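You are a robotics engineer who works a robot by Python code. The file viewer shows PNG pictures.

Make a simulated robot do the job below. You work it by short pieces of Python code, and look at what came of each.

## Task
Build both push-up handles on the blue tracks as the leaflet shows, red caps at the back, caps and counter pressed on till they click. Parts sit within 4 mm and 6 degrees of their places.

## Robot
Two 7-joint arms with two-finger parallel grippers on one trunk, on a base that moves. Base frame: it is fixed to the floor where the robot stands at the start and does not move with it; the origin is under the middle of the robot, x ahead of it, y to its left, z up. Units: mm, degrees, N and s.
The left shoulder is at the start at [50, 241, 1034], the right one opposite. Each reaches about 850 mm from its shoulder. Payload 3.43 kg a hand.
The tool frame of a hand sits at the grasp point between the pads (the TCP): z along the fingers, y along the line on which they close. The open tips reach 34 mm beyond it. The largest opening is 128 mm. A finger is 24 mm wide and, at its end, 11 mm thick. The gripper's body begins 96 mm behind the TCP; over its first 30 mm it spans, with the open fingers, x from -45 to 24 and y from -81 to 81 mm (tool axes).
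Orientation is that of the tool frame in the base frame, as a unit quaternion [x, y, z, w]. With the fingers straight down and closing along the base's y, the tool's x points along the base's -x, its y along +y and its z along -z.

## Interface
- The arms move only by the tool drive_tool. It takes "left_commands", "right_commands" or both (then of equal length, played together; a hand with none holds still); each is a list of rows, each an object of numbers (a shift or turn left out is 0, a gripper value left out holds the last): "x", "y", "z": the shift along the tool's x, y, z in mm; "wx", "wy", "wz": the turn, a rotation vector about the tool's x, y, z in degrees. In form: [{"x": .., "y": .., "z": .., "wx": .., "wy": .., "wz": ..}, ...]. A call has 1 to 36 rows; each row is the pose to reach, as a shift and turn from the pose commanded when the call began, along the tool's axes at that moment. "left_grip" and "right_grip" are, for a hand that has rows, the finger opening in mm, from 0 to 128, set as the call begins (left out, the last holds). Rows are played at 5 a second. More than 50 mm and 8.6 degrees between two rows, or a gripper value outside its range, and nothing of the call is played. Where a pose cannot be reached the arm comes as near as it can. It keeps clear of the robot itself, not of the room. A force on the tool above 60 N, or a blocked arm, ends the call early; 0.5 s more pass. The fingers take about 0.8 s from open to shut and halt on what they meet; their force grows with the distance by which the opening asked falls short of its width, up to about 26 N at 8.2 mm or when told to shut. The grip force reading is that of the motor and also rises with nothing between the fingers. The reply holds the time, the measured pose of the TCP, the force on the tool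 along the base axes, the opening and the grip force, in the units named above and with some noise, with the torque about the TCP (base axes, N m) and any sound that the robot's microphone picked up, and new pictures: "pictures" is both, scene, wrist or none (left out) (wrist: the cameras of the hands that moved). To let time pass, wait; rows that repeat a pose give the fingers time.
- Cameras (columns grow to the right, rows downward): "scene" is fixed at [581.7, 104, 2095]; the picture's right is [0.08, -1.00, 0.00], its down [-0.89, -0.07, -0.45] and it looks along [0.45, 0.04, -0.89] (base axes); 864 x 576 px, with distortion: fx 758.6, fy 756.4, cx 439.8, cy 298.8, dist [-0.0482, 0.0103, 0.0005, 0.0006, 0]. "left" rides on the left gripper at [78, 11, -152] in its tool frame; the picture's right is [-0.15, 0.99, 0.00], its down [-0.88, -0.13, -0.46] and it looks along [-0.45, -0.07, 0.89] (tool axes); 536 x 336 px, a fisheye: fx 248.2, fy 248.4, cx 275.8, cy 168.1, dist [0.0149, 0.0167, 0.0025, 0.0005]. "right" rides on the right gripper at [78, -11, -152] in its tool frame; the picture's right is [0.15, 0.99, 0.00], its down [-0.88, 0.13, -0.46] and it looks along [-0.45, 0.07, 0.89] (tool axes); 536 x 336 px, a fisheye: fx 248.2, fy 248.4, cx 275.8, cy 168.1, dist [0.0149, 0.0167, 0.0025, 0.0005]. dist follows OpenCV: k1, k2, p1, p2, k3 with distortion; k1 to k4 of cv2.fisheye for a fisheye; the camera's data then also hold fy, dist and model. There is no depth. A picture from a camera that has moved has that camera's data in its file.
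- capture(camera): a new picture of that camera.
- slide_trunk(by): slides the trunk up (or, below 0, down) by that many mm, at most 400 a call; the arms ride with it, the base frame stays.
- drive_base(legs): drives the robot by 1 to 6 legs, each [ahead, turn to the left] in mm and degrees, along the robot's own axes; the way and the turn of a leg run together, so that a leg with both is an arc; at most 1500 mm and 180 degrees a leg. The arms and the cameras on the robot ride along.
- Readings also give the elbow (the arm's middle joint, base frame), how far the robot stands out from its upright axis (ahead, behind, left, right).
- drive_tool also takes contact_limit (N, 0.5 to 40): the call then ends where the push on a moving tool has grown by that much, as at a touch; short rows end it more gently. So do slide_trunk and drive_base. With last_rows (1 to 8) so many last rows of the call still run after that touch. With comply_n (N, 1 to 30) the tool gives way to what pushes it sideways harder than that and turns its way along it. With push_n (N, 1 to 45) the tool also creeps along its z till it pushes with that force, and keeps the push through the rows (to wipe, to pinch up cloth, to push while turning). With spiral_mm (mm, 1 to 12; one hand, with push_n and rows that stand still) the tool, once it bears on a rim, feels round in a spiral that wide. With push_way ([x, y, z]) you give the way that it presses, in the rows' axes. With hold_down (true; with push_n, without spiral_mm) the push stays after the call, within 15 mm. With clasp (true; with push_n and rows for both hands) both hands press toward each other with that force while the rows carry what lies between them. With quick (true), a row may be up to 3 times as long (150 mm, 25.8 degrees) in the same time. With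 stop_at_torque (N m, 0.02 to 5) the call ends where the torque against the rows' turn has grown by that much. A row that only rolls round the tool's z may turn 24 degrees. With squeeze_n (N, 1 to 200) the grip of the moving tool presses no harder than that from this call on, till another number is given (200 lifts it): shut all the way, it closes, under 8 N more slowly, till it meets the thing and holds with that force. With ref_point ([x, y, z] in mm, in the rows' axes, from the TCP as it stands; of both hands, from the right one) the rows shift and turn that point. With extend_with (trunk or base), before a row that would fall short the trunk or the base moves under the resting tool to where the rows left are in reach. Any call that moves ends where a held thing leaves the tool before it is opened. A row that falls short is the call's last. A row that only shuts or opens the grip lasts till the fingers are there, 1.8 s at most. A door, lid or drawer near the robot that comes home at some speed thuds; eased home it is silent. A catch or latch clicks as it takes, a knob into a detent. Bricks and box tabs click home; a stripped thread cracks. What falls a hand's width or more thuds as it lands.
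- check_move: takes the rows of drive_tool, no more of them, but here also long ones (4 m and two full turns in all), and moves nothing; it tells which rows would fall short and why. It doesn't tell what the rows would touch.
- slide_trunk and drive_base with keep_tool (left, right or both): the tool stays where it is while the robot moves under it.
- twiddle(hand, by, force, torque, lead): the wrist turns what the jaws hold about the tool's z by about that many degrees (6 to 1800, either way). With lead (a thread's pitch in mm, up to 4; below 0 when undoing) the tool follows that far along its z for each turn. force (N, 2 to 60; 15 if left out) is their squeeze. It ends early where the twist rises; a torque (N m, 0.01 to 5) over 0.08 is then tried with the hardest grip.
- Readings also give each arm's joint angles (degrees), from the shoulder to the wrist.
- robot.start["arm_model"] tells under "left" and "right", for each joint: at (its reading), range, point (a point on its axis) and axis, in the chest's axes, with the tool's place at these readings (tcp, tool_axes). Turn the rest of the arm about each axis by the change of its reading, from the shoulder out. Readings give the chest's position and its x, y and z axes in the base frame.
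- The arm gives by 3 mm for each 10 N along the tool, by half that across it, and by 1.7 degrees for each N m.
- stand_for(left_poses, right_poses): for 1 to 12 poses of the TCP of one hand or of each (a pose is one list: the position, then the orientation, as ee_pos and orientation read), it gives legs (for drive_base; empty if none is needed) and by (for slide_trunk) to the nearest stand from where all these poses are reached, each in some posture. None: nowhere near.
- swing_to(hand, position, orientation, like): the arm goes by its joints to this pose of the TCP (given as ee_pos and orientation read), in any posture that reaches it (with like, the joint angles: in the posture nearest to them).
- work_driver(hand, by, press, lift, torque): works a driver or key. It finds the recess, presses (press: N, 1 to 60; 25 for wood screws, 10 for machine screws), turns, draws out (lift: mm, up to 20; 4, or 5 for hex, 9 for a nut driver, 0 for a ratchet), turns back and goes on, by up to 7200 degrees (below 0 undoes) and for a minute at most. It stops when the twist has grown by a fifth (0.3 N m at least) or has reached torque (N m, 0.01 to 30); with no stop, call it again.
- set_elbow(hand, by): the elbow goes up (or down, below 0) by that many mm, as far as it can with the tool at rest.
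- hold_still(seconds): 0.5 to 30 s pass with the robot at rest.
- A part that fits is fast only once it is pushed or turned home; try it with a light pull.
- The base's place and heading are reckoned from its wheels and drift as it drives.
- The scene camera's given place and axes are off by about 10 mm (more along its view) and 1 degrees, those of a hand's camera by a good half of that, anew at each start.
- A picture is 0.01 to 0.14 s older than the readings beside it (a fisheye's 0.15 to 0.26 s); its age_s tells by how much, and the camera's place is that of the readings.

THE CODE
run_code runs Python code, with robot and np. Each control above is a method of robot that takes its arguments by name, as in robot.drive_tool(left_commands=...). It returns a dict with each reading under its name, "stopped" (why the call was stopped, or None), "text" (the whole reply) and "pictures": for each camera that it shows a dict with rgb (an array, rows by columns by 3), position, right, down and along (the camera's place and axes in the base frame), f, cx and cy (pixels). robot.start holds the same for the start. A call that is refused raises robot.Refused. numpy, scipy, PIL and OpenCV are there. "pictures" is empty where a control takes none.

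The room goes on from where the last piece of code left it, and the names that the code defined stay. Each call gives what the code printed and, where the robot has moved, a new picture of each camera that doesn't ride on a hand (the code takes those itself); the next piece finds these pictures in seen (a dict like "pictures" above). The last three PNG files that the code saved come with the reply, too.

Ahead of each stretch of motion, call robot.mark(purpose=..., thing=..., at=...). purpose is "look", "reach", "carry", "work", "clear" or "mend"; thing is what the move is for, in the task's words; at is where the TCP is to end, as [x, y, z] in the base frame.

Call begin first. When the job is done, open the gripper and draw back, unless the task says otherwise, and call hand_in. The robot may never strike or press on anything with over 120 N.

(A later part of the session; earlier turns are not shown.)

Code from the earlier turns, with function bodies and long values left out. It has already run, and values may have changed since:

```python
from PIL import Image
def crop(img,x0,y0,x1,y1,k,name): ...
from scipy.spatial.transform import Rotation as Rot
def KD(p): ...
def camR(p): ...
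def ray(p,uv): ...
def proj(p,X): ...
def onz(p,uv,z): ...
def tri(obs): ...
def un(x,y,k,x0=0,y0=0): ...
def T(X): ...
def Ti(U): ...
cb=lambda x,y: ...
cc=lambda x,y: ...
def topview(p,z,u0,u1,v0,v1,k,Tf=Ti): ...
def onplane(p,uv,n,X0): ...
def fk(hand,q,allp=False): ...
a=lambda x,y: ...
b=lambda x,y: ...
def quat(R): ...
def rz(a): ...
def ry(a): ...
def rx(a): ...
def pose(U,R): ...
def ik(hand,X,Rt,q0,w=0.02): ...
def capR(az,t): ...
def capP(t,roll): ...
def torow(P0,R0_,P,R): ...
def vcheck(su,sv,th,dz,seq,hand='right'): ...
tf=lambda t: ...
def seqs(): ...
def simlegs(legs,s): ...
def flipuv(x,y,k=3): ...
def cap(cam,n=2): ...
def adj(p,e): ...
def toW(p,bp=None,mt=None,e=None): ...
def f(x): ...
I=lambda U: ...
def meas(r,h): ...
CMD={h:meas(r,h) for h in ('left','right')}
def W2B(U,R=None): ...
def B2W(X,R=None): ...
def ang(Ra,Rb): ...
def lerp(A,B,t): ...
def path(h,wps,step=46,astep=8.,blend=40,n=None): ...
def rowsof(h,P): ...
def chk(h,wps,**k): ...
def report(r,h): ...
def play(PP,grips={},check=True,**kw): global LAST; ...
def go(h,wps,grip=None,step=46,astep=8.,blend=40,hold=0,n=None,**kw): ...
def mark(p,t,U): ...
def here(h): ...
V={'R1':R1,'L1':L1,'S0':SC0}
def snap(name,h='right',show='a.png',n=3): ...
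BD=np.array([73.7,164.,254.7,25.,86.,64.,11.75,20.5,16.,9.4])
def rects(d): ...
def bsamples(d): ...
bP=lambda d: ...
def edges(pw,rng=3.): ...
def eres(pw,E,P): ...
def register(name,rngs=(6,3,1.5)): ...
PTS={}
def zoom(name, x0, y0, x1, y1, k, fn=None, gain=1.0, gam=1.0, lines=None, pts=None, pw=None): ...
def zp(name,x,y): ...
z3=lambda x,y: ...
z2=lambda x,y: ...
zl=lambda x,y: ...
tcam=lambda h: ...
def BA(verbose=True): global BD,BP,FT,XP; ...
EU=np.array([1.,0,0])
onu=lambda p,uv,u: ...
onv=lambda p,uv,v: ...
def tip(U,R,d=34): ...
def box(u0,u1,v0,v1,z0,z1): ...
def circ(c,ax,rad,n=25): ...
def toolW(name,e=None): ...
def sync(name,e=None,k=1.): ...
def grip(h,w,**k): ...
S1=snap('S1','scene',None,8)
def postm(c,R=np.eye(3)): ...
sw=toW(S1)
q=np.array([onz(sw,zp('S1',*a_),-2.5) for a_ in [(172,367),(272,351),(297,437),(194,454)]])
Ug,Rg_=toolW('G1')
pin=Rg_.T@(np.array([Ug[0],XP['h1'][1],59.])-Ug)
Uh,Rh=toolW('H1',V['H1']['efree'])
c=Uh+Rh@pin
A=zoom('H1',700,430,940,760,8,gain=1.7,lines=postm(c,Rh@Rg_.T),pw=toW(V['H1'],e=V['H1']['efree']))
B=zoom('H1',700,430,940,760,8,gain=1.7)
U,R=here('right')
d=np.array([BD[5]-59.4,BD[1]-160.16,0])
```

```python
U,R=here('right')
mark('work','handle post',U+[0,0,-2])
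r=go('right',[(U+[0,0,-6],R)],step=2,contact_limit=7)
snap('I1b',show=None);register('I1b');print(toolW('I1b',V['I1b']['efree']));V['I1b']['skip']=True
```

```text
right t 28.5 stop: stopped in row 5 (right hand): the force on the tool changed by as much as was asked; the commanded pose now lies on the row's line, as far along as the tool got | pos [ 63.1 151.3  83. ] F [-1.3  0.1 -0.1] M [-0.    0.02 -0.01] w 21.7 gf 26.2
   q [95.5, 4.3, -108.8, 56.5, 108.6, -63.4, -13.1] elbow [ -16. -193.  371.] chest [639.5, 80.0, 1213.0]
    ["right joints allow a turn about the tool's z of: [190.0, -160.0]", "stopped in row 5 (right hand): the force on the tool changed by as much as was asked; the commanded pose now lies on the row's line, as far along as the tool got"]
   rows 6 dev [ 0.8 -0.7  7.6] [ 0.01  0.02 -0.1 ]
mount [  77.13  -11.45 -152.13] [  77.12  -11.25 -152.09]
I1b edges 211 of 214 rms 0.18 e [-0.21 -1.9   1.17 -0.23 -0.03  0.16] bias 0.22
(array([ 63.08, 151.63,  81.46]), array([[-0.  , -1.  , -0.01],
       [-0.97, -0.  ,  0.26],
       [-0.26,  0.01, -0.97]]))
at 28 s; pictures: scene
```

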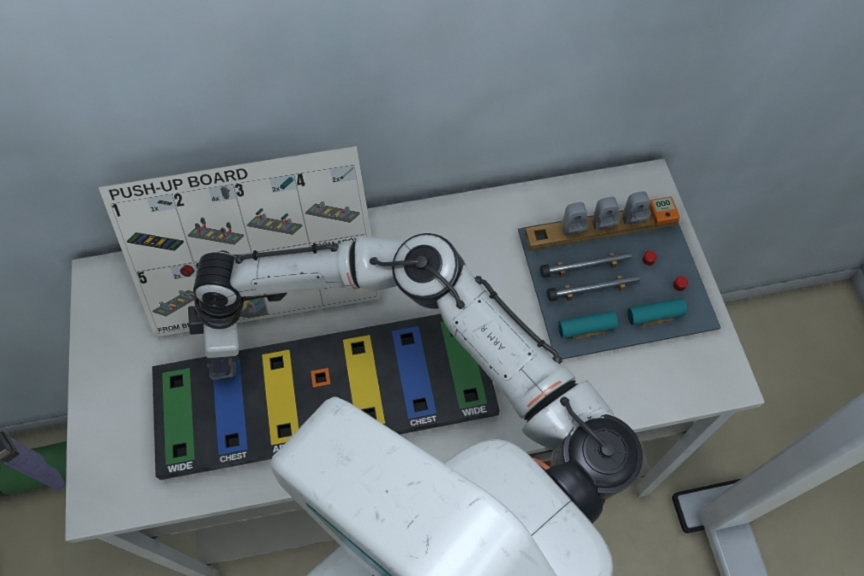

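```python
U,R=here('right')
mark('clear','handle post',U+[0,-15,65])
grip('right',46)
R2_=rz(-90)@tf(10);PV=[-446.3,-506.4,-566.5,-626.6]
mark('reach','handle post',tip([223.4,PV[1],52],R2_)[0])
r=go('right',[(U+[0,-15,75],R),([120,-200,185],rz(0)@tf(10)),tip([223.4,PV[1]+10,112],R2_)])
snap('R5');
```

```text
right t 29.0 stop: None | pos [ 62.6 150.9  83.7] F [0.4 0.8 0.4] M [ 0.    0.   -0.01] w 45.7 gf 0.0
   q [95.4, 4.3, -108.9, 56.4, 108.6, -63.4, -13.1] elbow [ -17. -194.  370.] chest [639.6, 80.2, 1213.0]
    ["right joints allow a turn about the tool's z of: [190.0, -160.0]"]
   rows 1 dev [-0.6 -0.4  0.7] [0. 0. 0.]
Traceback (most recent call last):
  File "code27", line 7, in <module>
    r=go('right',[(U+[0,-15,75],R),([120,-200,185],rz(0)@tf(10)),tip([223.4,PV[1]+10,112],R2_)])
  File "code14", line 61, in go
    return play({h:P},{h:grip},**kw)
  File "code14", line 45, in play
    if 'short' in t: raise RuntimeError(t)
                     ^^^^^^^^^^^^^^^^^^^^^
RuntimeError: right hand would fall short: row 26 (row 26: joint 7 at its end (1 is at the shoulder); short by 2.0 mm and 93.0 degrees; another posture of the arm reaches the last pose; with extend_with the robot looks for a place from which the rows are in reach)
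at 29 s; pictures: scene
```

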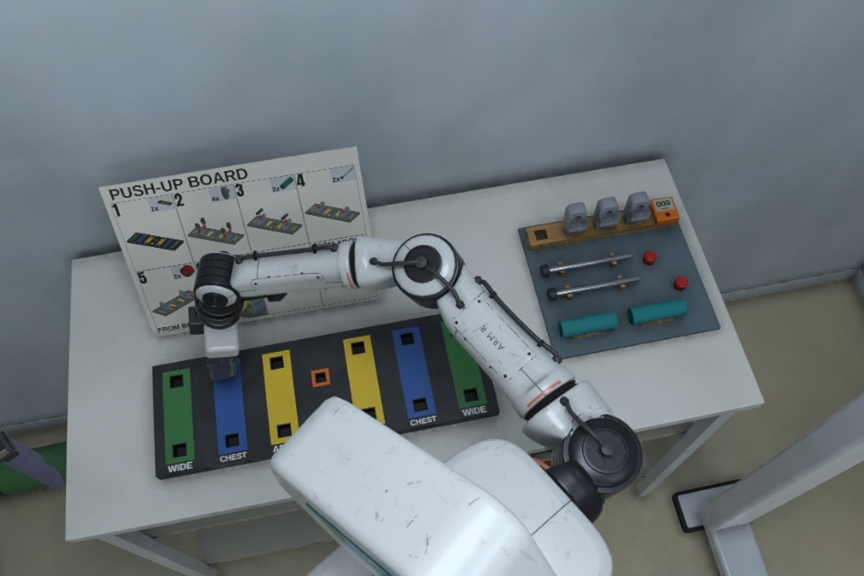

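```python
def rowsof(h,P):
    rows=[];prev=np.zeros(3)
    for p in P:
        d=torow(*CMD[h],*p);w=np.array([d['wx'],d['wy'],d['wz']]);n=np.linalg.norm(w)
        if n>1e-6:
            w2=w*(n-360)/n
            if np.linalg.norm(w2-prev)<np.linalg.norm(w-prev): w=w2
        d.update(wx=float(w[0]),wy=float(w[1]),wz=float(w[2]));prev=w;rows.append(d)
    return rows
U,R=here('right')
r=go('right',[(U+[0,-15,75],R),([120,-200,185],rz(0)@tf(10)),tip([223.4,PV[1]+10,112],R2_)])
snap('R5');
```

```text
right t 34.8 stop: None | pos [ 224.7 -489.3  143.4] F [-0.5 -0.3 -0.2] M [-0.    0.03 -0.04] w 45.7 gf 0.1
   q [116.1, 72.5, -120.5, 68.3, 89.9, -91.6, 112.0] elbow [ -57. -546.  387.] chest [639.0, 80.3, 1214.2]
    ["right joints allow a turn about the tool's z of: [60.0, -280.0]"]
   rows 26 dev [ 1.3  1.2 -2.1] [-0.01  0.1   0.2 ]
mount [  76.85  -11.77 -153.07] [  77.9   -10.98 -151.81]
at 35 s; pictures: scene, a.png
```

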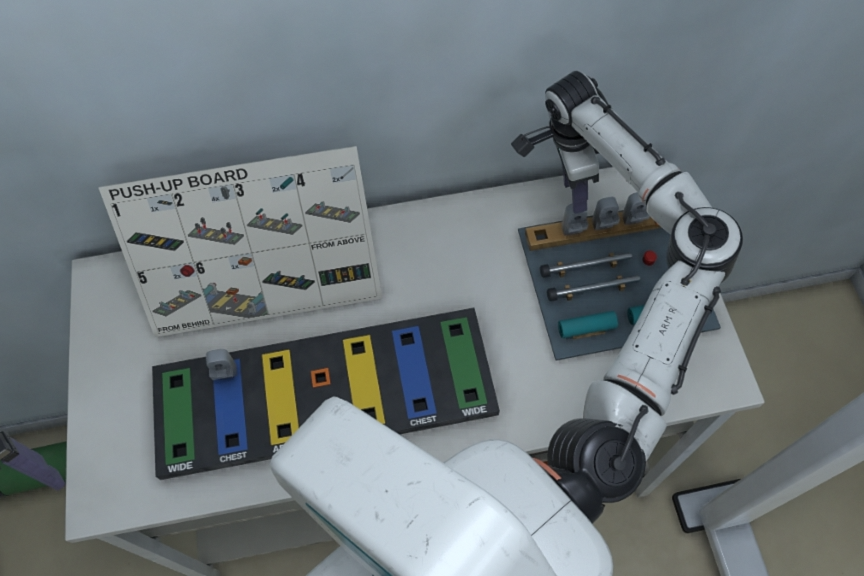

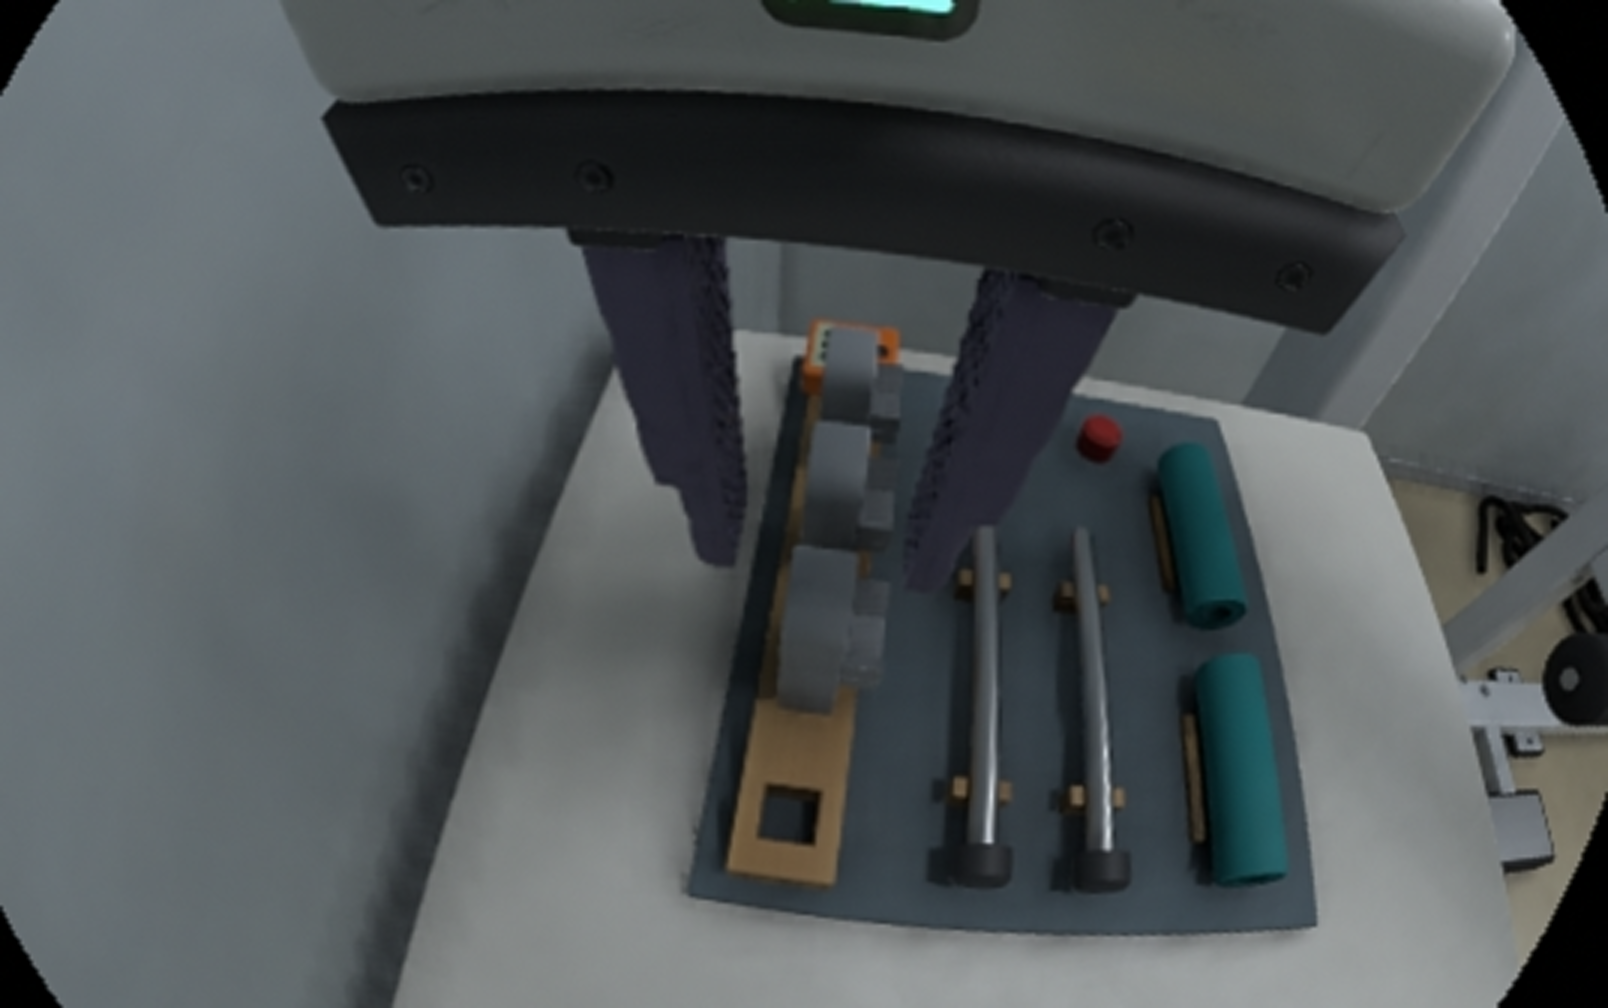

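```python
V['R5']['rgb']=cap('right',8)['rgb']
PTS['trayBL'].append(('R5',flipuv(687,894)));PTS['trayFL'].append(('R5',flipuv(1318,926)))
PTS['trayFR']=[('R5',flipuv(1218,419)),('S0',cb(1325,945))]
PTS['tabFR']=[('R5',flipuv(1367,431)),('S0',un(1527,803,2))]
for i,(a_,b_) in enumerate(zip([(172,367),(272,351),(297,437),(194,454)],[(756,839),(765,785),(822,790),(815,845)])): PTS['sock%d'%i]=[('S1',zp('S1',*a_)),('R5',flipuv(*b_))]
register('S1',(3,1.5));BA()
PM=sum([postm([223.4,v,59]) for v in PV[1:]],[])
A=zoom('R5',700,300,940,900,6,gain=1.7,lines=PM)
B=zoom('R5',700,300,940,900,6,gain=1.7)
Image.fromarray(np.hstack([A,B])).save('a.png')
```

```text
S1 edges 517 of 518 rms 0.14 e [-0.45 -3.47  0.45 -0.15  0.01 -0.01] bias 0.19
BP [1021.07  358.8   866.08   17.76] [0.39 0.43 1.58 0.06] 
BD [ 72.03 160.   247.98  23.86  82.71  62.45  11.52  19.95  15.04   9.16] 0.07 
right [ 11.39  -5.87 -10.79  -0.48   0.36   0.14] [0.31 1.   1.25 0.06 0.07 0.06] 
left [-2.85  0.38 10.63 -0.35 -0.13 -0.4 ] 
scene [ 12.5  -11.28   7.4    0.04  -1.44  -1.52] FT [11.71 32.86  1.05  0.32]
R1 [ 0.06  0.21  0.81  0.05 -0.14 -0.11]
L1 [ 0.   -0.09  0.21  0.    0.01  0.03]
S0 [-0.03  0.04 -0.06  0.   -0.   -0.01]
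R2 [ 1.32  0.78 -2.57  0.29  0.27 -0.1 ]
R3 [ 0.78  0.76 -0.22 -0.04  0.13  0.14]
R4 [-0.17  0.39 -0.13 -0.06 -0.    0.04]
G1 [-0.01 -0.74  0.47 -0.01 -0.09 -0.01]
H1 [ 0.69 -1.04 -0.03 -0.07  0.07  0.05]
S1 [ 0.04 -0.05  0.07 -0.   -0.01 -0.  ]
I1 [-0.68 -0.96  0.56 -0.07 -0.06 -0.03]
R5 [ 0.11  0.84  0.73 -0.16  0.05  0.05]
h1 [ 212.66 -445.96   58.28] [0.2, 0.3, 0.4]
h2 [ 212.41 -506.14   58.97] [0.1, 0.0, 0.2]
h3 [ 211.25 -565.05   61.13] [0.2, 0.2, 0.2]
h4 [ 213.71 -627.51   57.54] [0.2, 0.1, 0.2]
trayBL [ 258.26 -410.94  -19.01] [0.4, 0.4, 0.3, 1.0, 0.2, 0.6, 0.2]
rackFL [ 202.79 -420.99  -13.16] [0.2, 0.4, 0.6]
trayFL [ -21.41 -411.38  -18.51] [0.2, 1.5, 0.3, 0.7, 0.5]
tabBR [ 365.86 -747.25  -23.48] [0.5, 0.6, 0.1]
trayFR [ -21.1  -719.9   -16.41] [0.0, 0.0]
tabFR [-168.   -746.59  -23.53] [0.4, 0.3]
sock0 [ 234.08 -433.82    3.49] [0.6, 0.4]
sock1 [ 234.17 -455.83    2.49] [0.5, 0.3]
sock2 [ 212.2  -456.38    3.33] [0.0, 0.0]
sock3 [ 212.07 -434.17    4.01] [0.1, 0.1]
at 35 s; pictures: a.png
```

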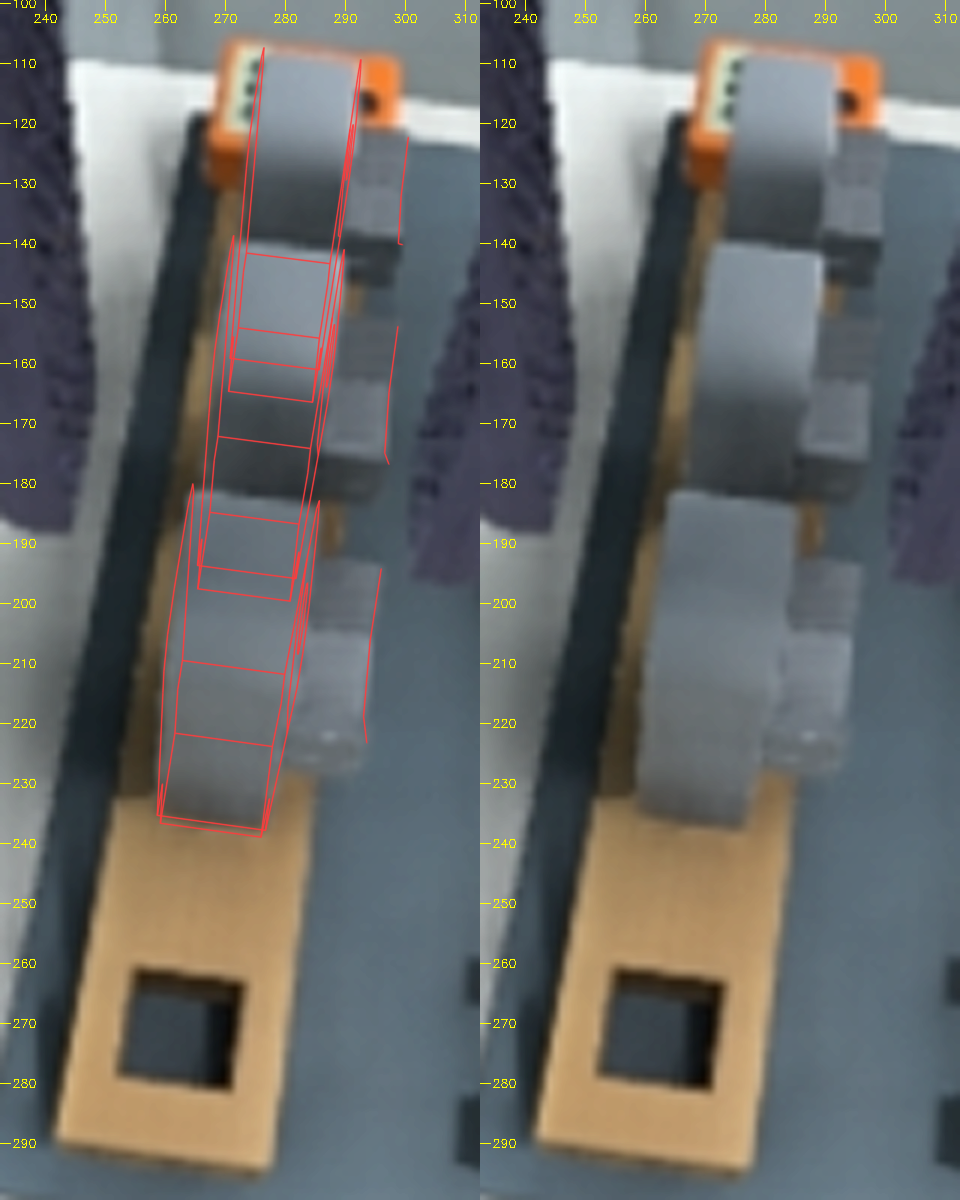

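```python
PV=[-445.6,-505.7,-565.8,-625.9]
sync('R5',k=.7)
r=go('right',[tip([223.3,PV[1]-1,52],R2_)],step=22)
r=grip('right',0)
assert 20<r['right_width']<23.5
snap('G2',show='b.png')
U0,R0g=here('right');pin=R0g.T@(np.array([U0[0],PV[1],58.8])-U0);print(U0,pin)
Rp=rz(90)@tf(10);tgt=np.array([-BD[5],BD[1],55.])-Rp@pin
mark('carry','handle post',tgt)
r=go('right',[(U0+[0,0,75],R2_),([90,-200,170],rz(0)@tf(10)),(tgt+[0,-20,65],Rp),(tgt+[0,0,34],Rp)],blend=35)
snap('H2',n=6);register('H2')
def showheld(name,pin,Rrel,fn='c.png'):
    e=V[name]['efree'];Uh,Rh=toolW(name,e);c=Uh+Rh@pin;print('held at',c,Rot.from_matrix(Rh@Rrel).as_euler('xyz',degrees=True))
    A=zoom(name,700,430,960,800,8,gain=1.7,lines=postm(c,Rh@Rrel),pw=toW(V[name],e=e));B=zoom(name,700,430,960,800,8,gain=1.7)
    Image.fromarray(np.hstack([A,B])).save(fn);return c
c=showheld('H2',pin,R2_.T)
```

```text
sync [ 1.01 -0.81 -0.41] [ 0.08 -0.03  0.13]
right t 36.7 stop: None | pos [ 225.6 -497.6   85.5] F [-0.6  0.8 -0.6] M [0.02 0.02 0.  ] w 45.7 gf 0.0
   q [107.9, 73.1, -120.9, 67.6, 90.8, -83.1, 111.9] elbow [ -59. -540.  369.] chest [639.1, 80.3, 1214.2]
    ["right joints allow a turn about the tool's z of: [60.0, -280.0]"]
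   rows 5 dev [2.3 3.2 0. ] [-0.01  0.11  0.29]
right t 37.7 stop: None | pos [ 224.6 -498.4   84.5] F [-1.   0.1 -0.5] M [-0.03  0.01  0.02] w 21.8 gf 25.6
   q [107.9, 73.1, -120.8, 67.7, 90.7, -83.2, 111.9] elbow [ -59. -540.  369.] chest [639.1, 80.3, 1214.2]
    ["right joints allow a turn about the tool's z of: [60.0, -280.0]"]
   rows 1 dev [ 0.9  1.8 -1. ] [-0.01  0.09  0.23]
mount [  76.74  -11.8  -152.64] [  78.26  -11.27 -152.12]
[ 223.93 -499.8    85.3 ] [-1.21  0.01 27.12]
right t 43.6 stop: None | pos [-61.1 156.2 115.2] F [ 0.2 -0.2 -0.8] M [0.02 0.02 0.  ] w 21.8 gf 26.1
   q [98.1, 1.5, -100.7, 75.3, 98.7, -72.3, 11.4] elbow [ -26. -182.  386.] chest [639.1, 80.2, 1213.7]
    ["right joints allow a turn about the tool's z of: [160.0, -180.0]"]
   rows 27 dev [ 1.4  2.1 -0.3] [-0.15 -0.05 -0.12]
mount [  76.89  -12.44 -150.56] [  75.    -13.29 -150.23]
H2 edges 189 of 189 rms 0.16 e [-0.02 -1.22 -2.19  0.02  0.19  0.06] bias 0.26
held at [-60.77 160.58  88.3 ] [  0.25  -0.26 179.99]
at 44 s; pictures: scene, b.png, a.png, c.png
```

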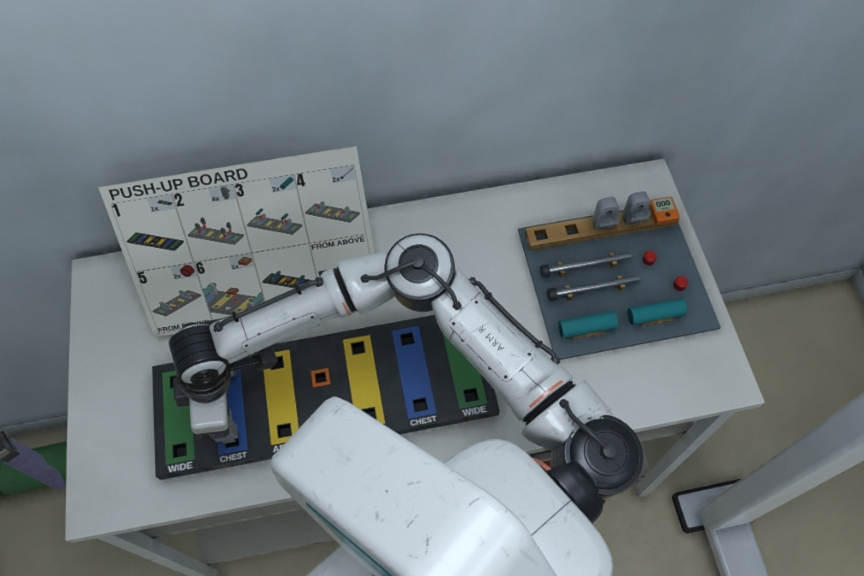

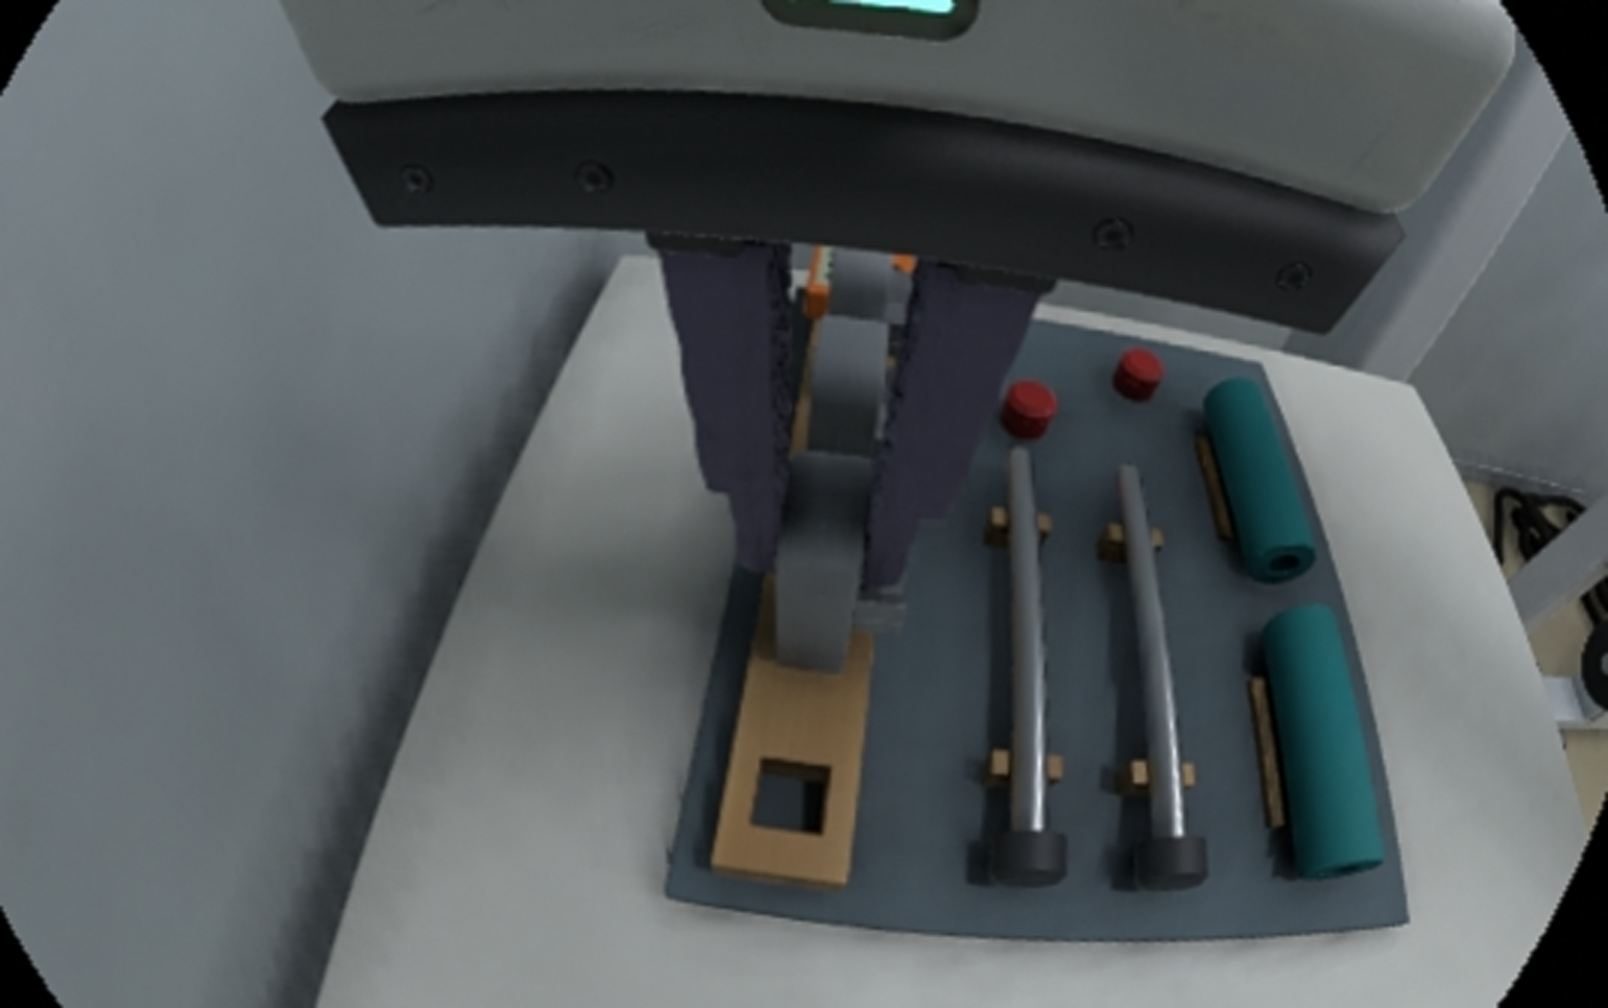

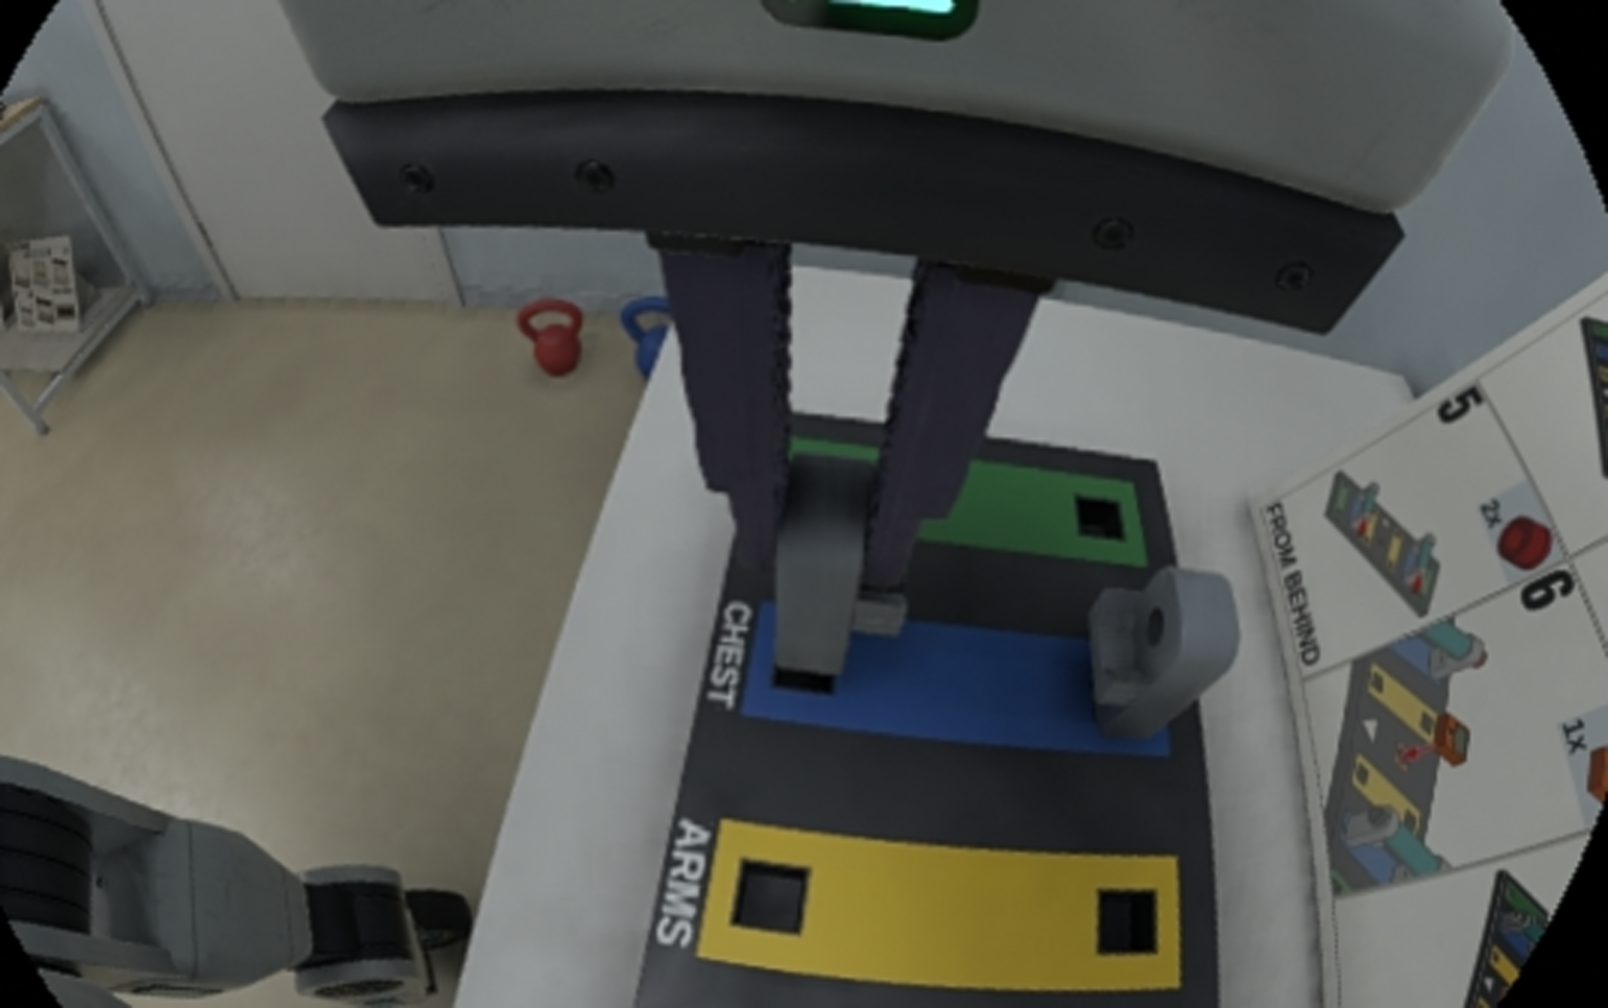

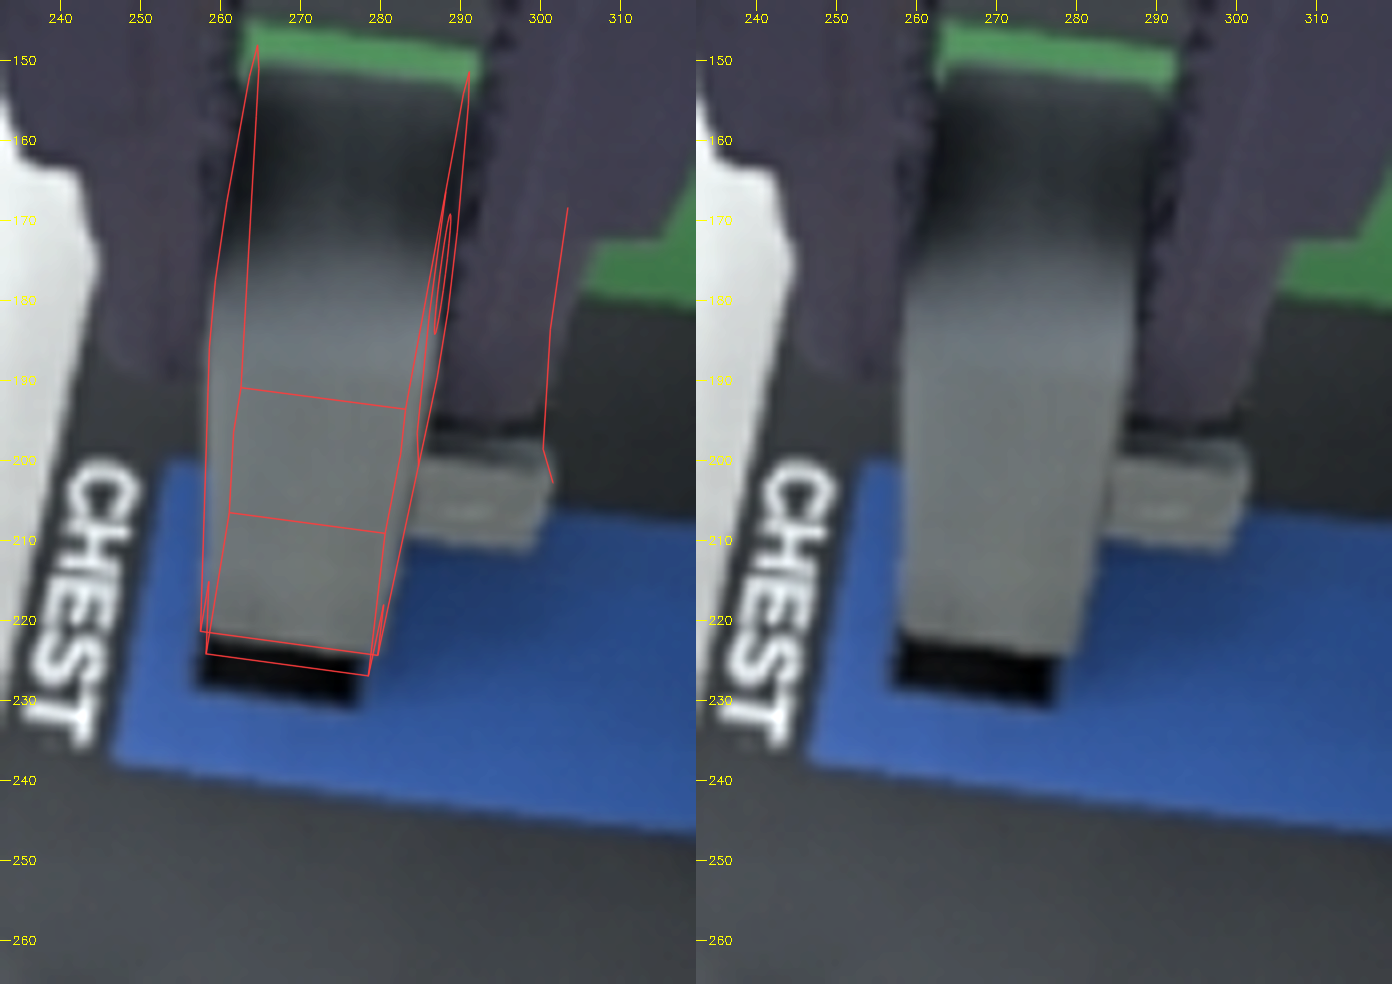

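```python
def seat(name,c,hole):
    sync(name,V[name]['efree']);U,R=here('right');d=np.array([hole[0]-c[0],hole[1]-c[1],0]);dz=c[2]-55
    P=[W2B(U+d*a+[0,0,-z],R) for a,z in [(.6,2),(1,5),(1,9),(1,12),(1,15),(1,18),(1,22),(1,26),(1,dz-3),(1,dz),(1,dz+2),(1,dz+4),(1,dz+6),(1,dz+8)]]
    r=play({'right':P},contact_limit=7);went=U[2]-here('right')[0][2];print('went',went,'of',dz);return abs(went-dz)<3.5
ok=seat('H2',c+[.2,-.3,0],(-BD[5],BD[1]))
snap('I2');register('I2');c=showheld('I2',pin,R2_.T)
```

```text
sync [ 1.52  0.28 -0.62] [-0.22  0.27  0.01]
right t 46.6 stop: stopped in row 13 (right hand): the force on the tool changed by as much as was asked; the commanded pose now lies on the row's line, as far along as the tool got | pos [-61.3 155.4  82.7] F [ 1.1 -0.2 -0.1] M [-0.01 -0.01  0.  ] w 21.8 gf 26.0
   q [95.4, 1.1, -103.4, 75.2, 96.7, -68.9, 11.9] elbow [ -22. -179.  372.] chest [639.0, 80.2, 1214.5]
    ["right joints allow a turn about the tool's z of: [160.0, -180.0]", "stopped in row 13 (right hand): the force on the tool changed by as much as was asked; the commanded pose now lies on the row's line, as far along as the tool got"]
   rows 14 dev [1.2 0.9 9.2] [ 0.09 -0.31 -0.11]
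went 32.08104835579741 of 33.303051144395255
mount [  75.86  -10.63 -151.29] [  75.9   -10.79 -151.27]
I2 edges 191 of 193 rms 0.2 e [-0.33 -2.57 -0.66 -0.16  0.11  0.02] bias 0.27
held at [-62.15 161.09  55.02] [  0.09  -0.2  179.91]
at 47 s; pictures: scene, a.png, c.png
```

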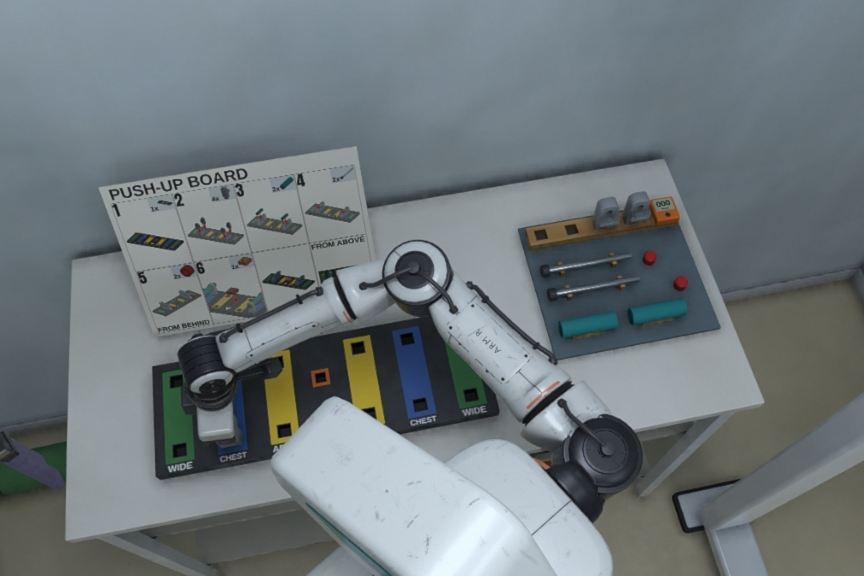

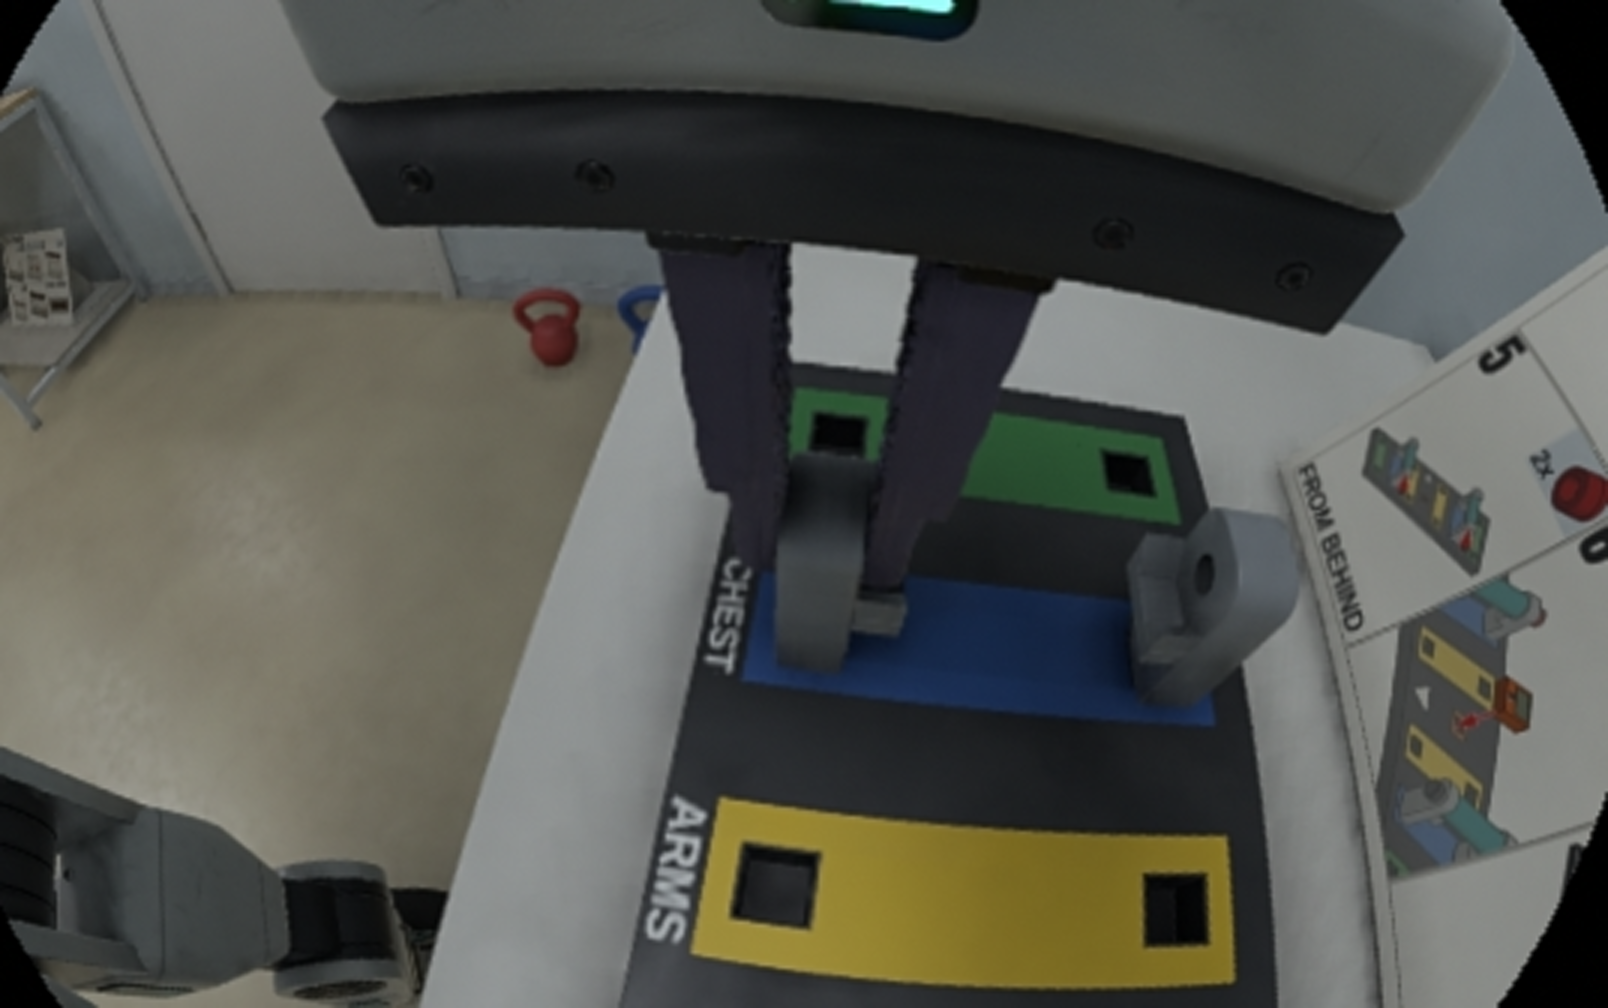

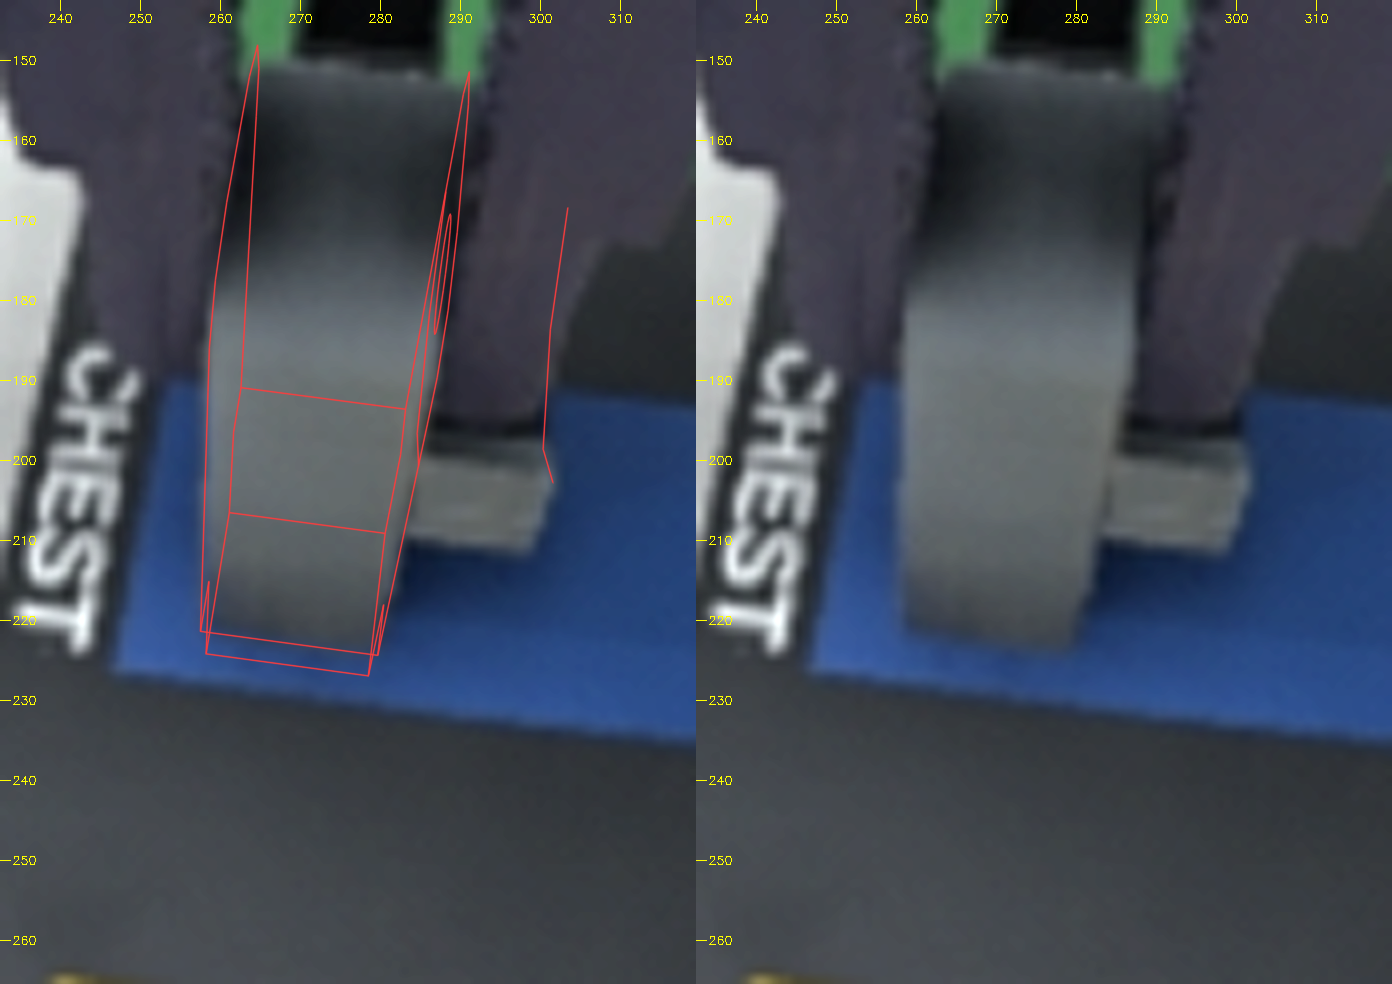

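```python
sync('I2',V['I2']['efree'],.6)
U,R=here('right')
mark('clear','handle post',U+[0,-10,65])
grip('right',46)
R3_=rz(90)@tf(0)
mark('reach','handle post',tip([223.4,PV[2],52],R3_)[0])
r=go('right',[(U+[0,-10,75],R),tip([210,PV[2]+30,125],R3_),tip([223.4,PV[2],104],R3_)])
snap('R6',n=6);register('R6')
PM=sum([postm([223.4,v,58.8]) for v in PV[2:]],[])
A=zoom('R6',680,420,940,1008,6,gain=1.7,lines=PM)
B=zoom('R6',680,420,940,1008,6,gain=1.7)
Image.fromarray(np.hstack([A,B])).save('b.png')
```

```text
sync [-0.6  -0.21 -1.22] [0.07 0.25 0.04]
right t 47.4 stop: None | pos [-61.3 155.3  82.7] F [-0.1 -0.6  0.5] M [0.05 0.03 0.01] w 45.7 gf 0.0
   q [95.4, 1.1, -103.4, 75.3, 96.7, -68.8, 12.0] elbow [ -22. -179.  372.] chest [639.1, 80.3, 1214.6]
    ["right joints allow a turn about the tool's z of: [160.0, -180.0]"]
   rows 1 dev [ 0.5 -0.   0.7] [-0.04 -0.15 -0.02]
right t 52.0 stop: None | pos [ 222.4 -565.9  138.1] F [0.3 0.1 0.1] M [-0.02  0.01  0.  ] w 45.7 gf 0.0
   q [105.8, 79.2, -105.3, 54.5, 92.7, -91.6, -86.6] elbow [ -79. -564.  361.] chest [639.8, 80.0, 1214.5]
    ["right joints allow a turn about the tool's z of: [250.0, -80.0]"]
   rows 21 dev [-1.  -0.1  0.1] [ 0.55 -0.17  0.06]
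mount [  76.98   -9.79 -151.41] [  78.21   -8.71 -150.94]
numpy/_core/_methods.py:222: RuntimeWarning: Degrees of freedom <= 0 for slice
  ret = _var(a, axis=axis, dtype=dtype, out=out, ddof=ddof,
numpy/_core/_methods.py:180: RuntimeWarning: invalid value encountered in divide
  arrmean = um.true_divide(arrmean, div, out=arrmean,
numpy/_core/_methods.py:214: RuntimeWarning: invalid value encountered in scalar divide
  ret = ret.dtype.type(ret / rcount)
R6 edges 0 of 0 rms nan e [0. 0. 0. 0. 0. 0.] bias 0.0
at 52 s; pictures: scene, a.png, b.png
```

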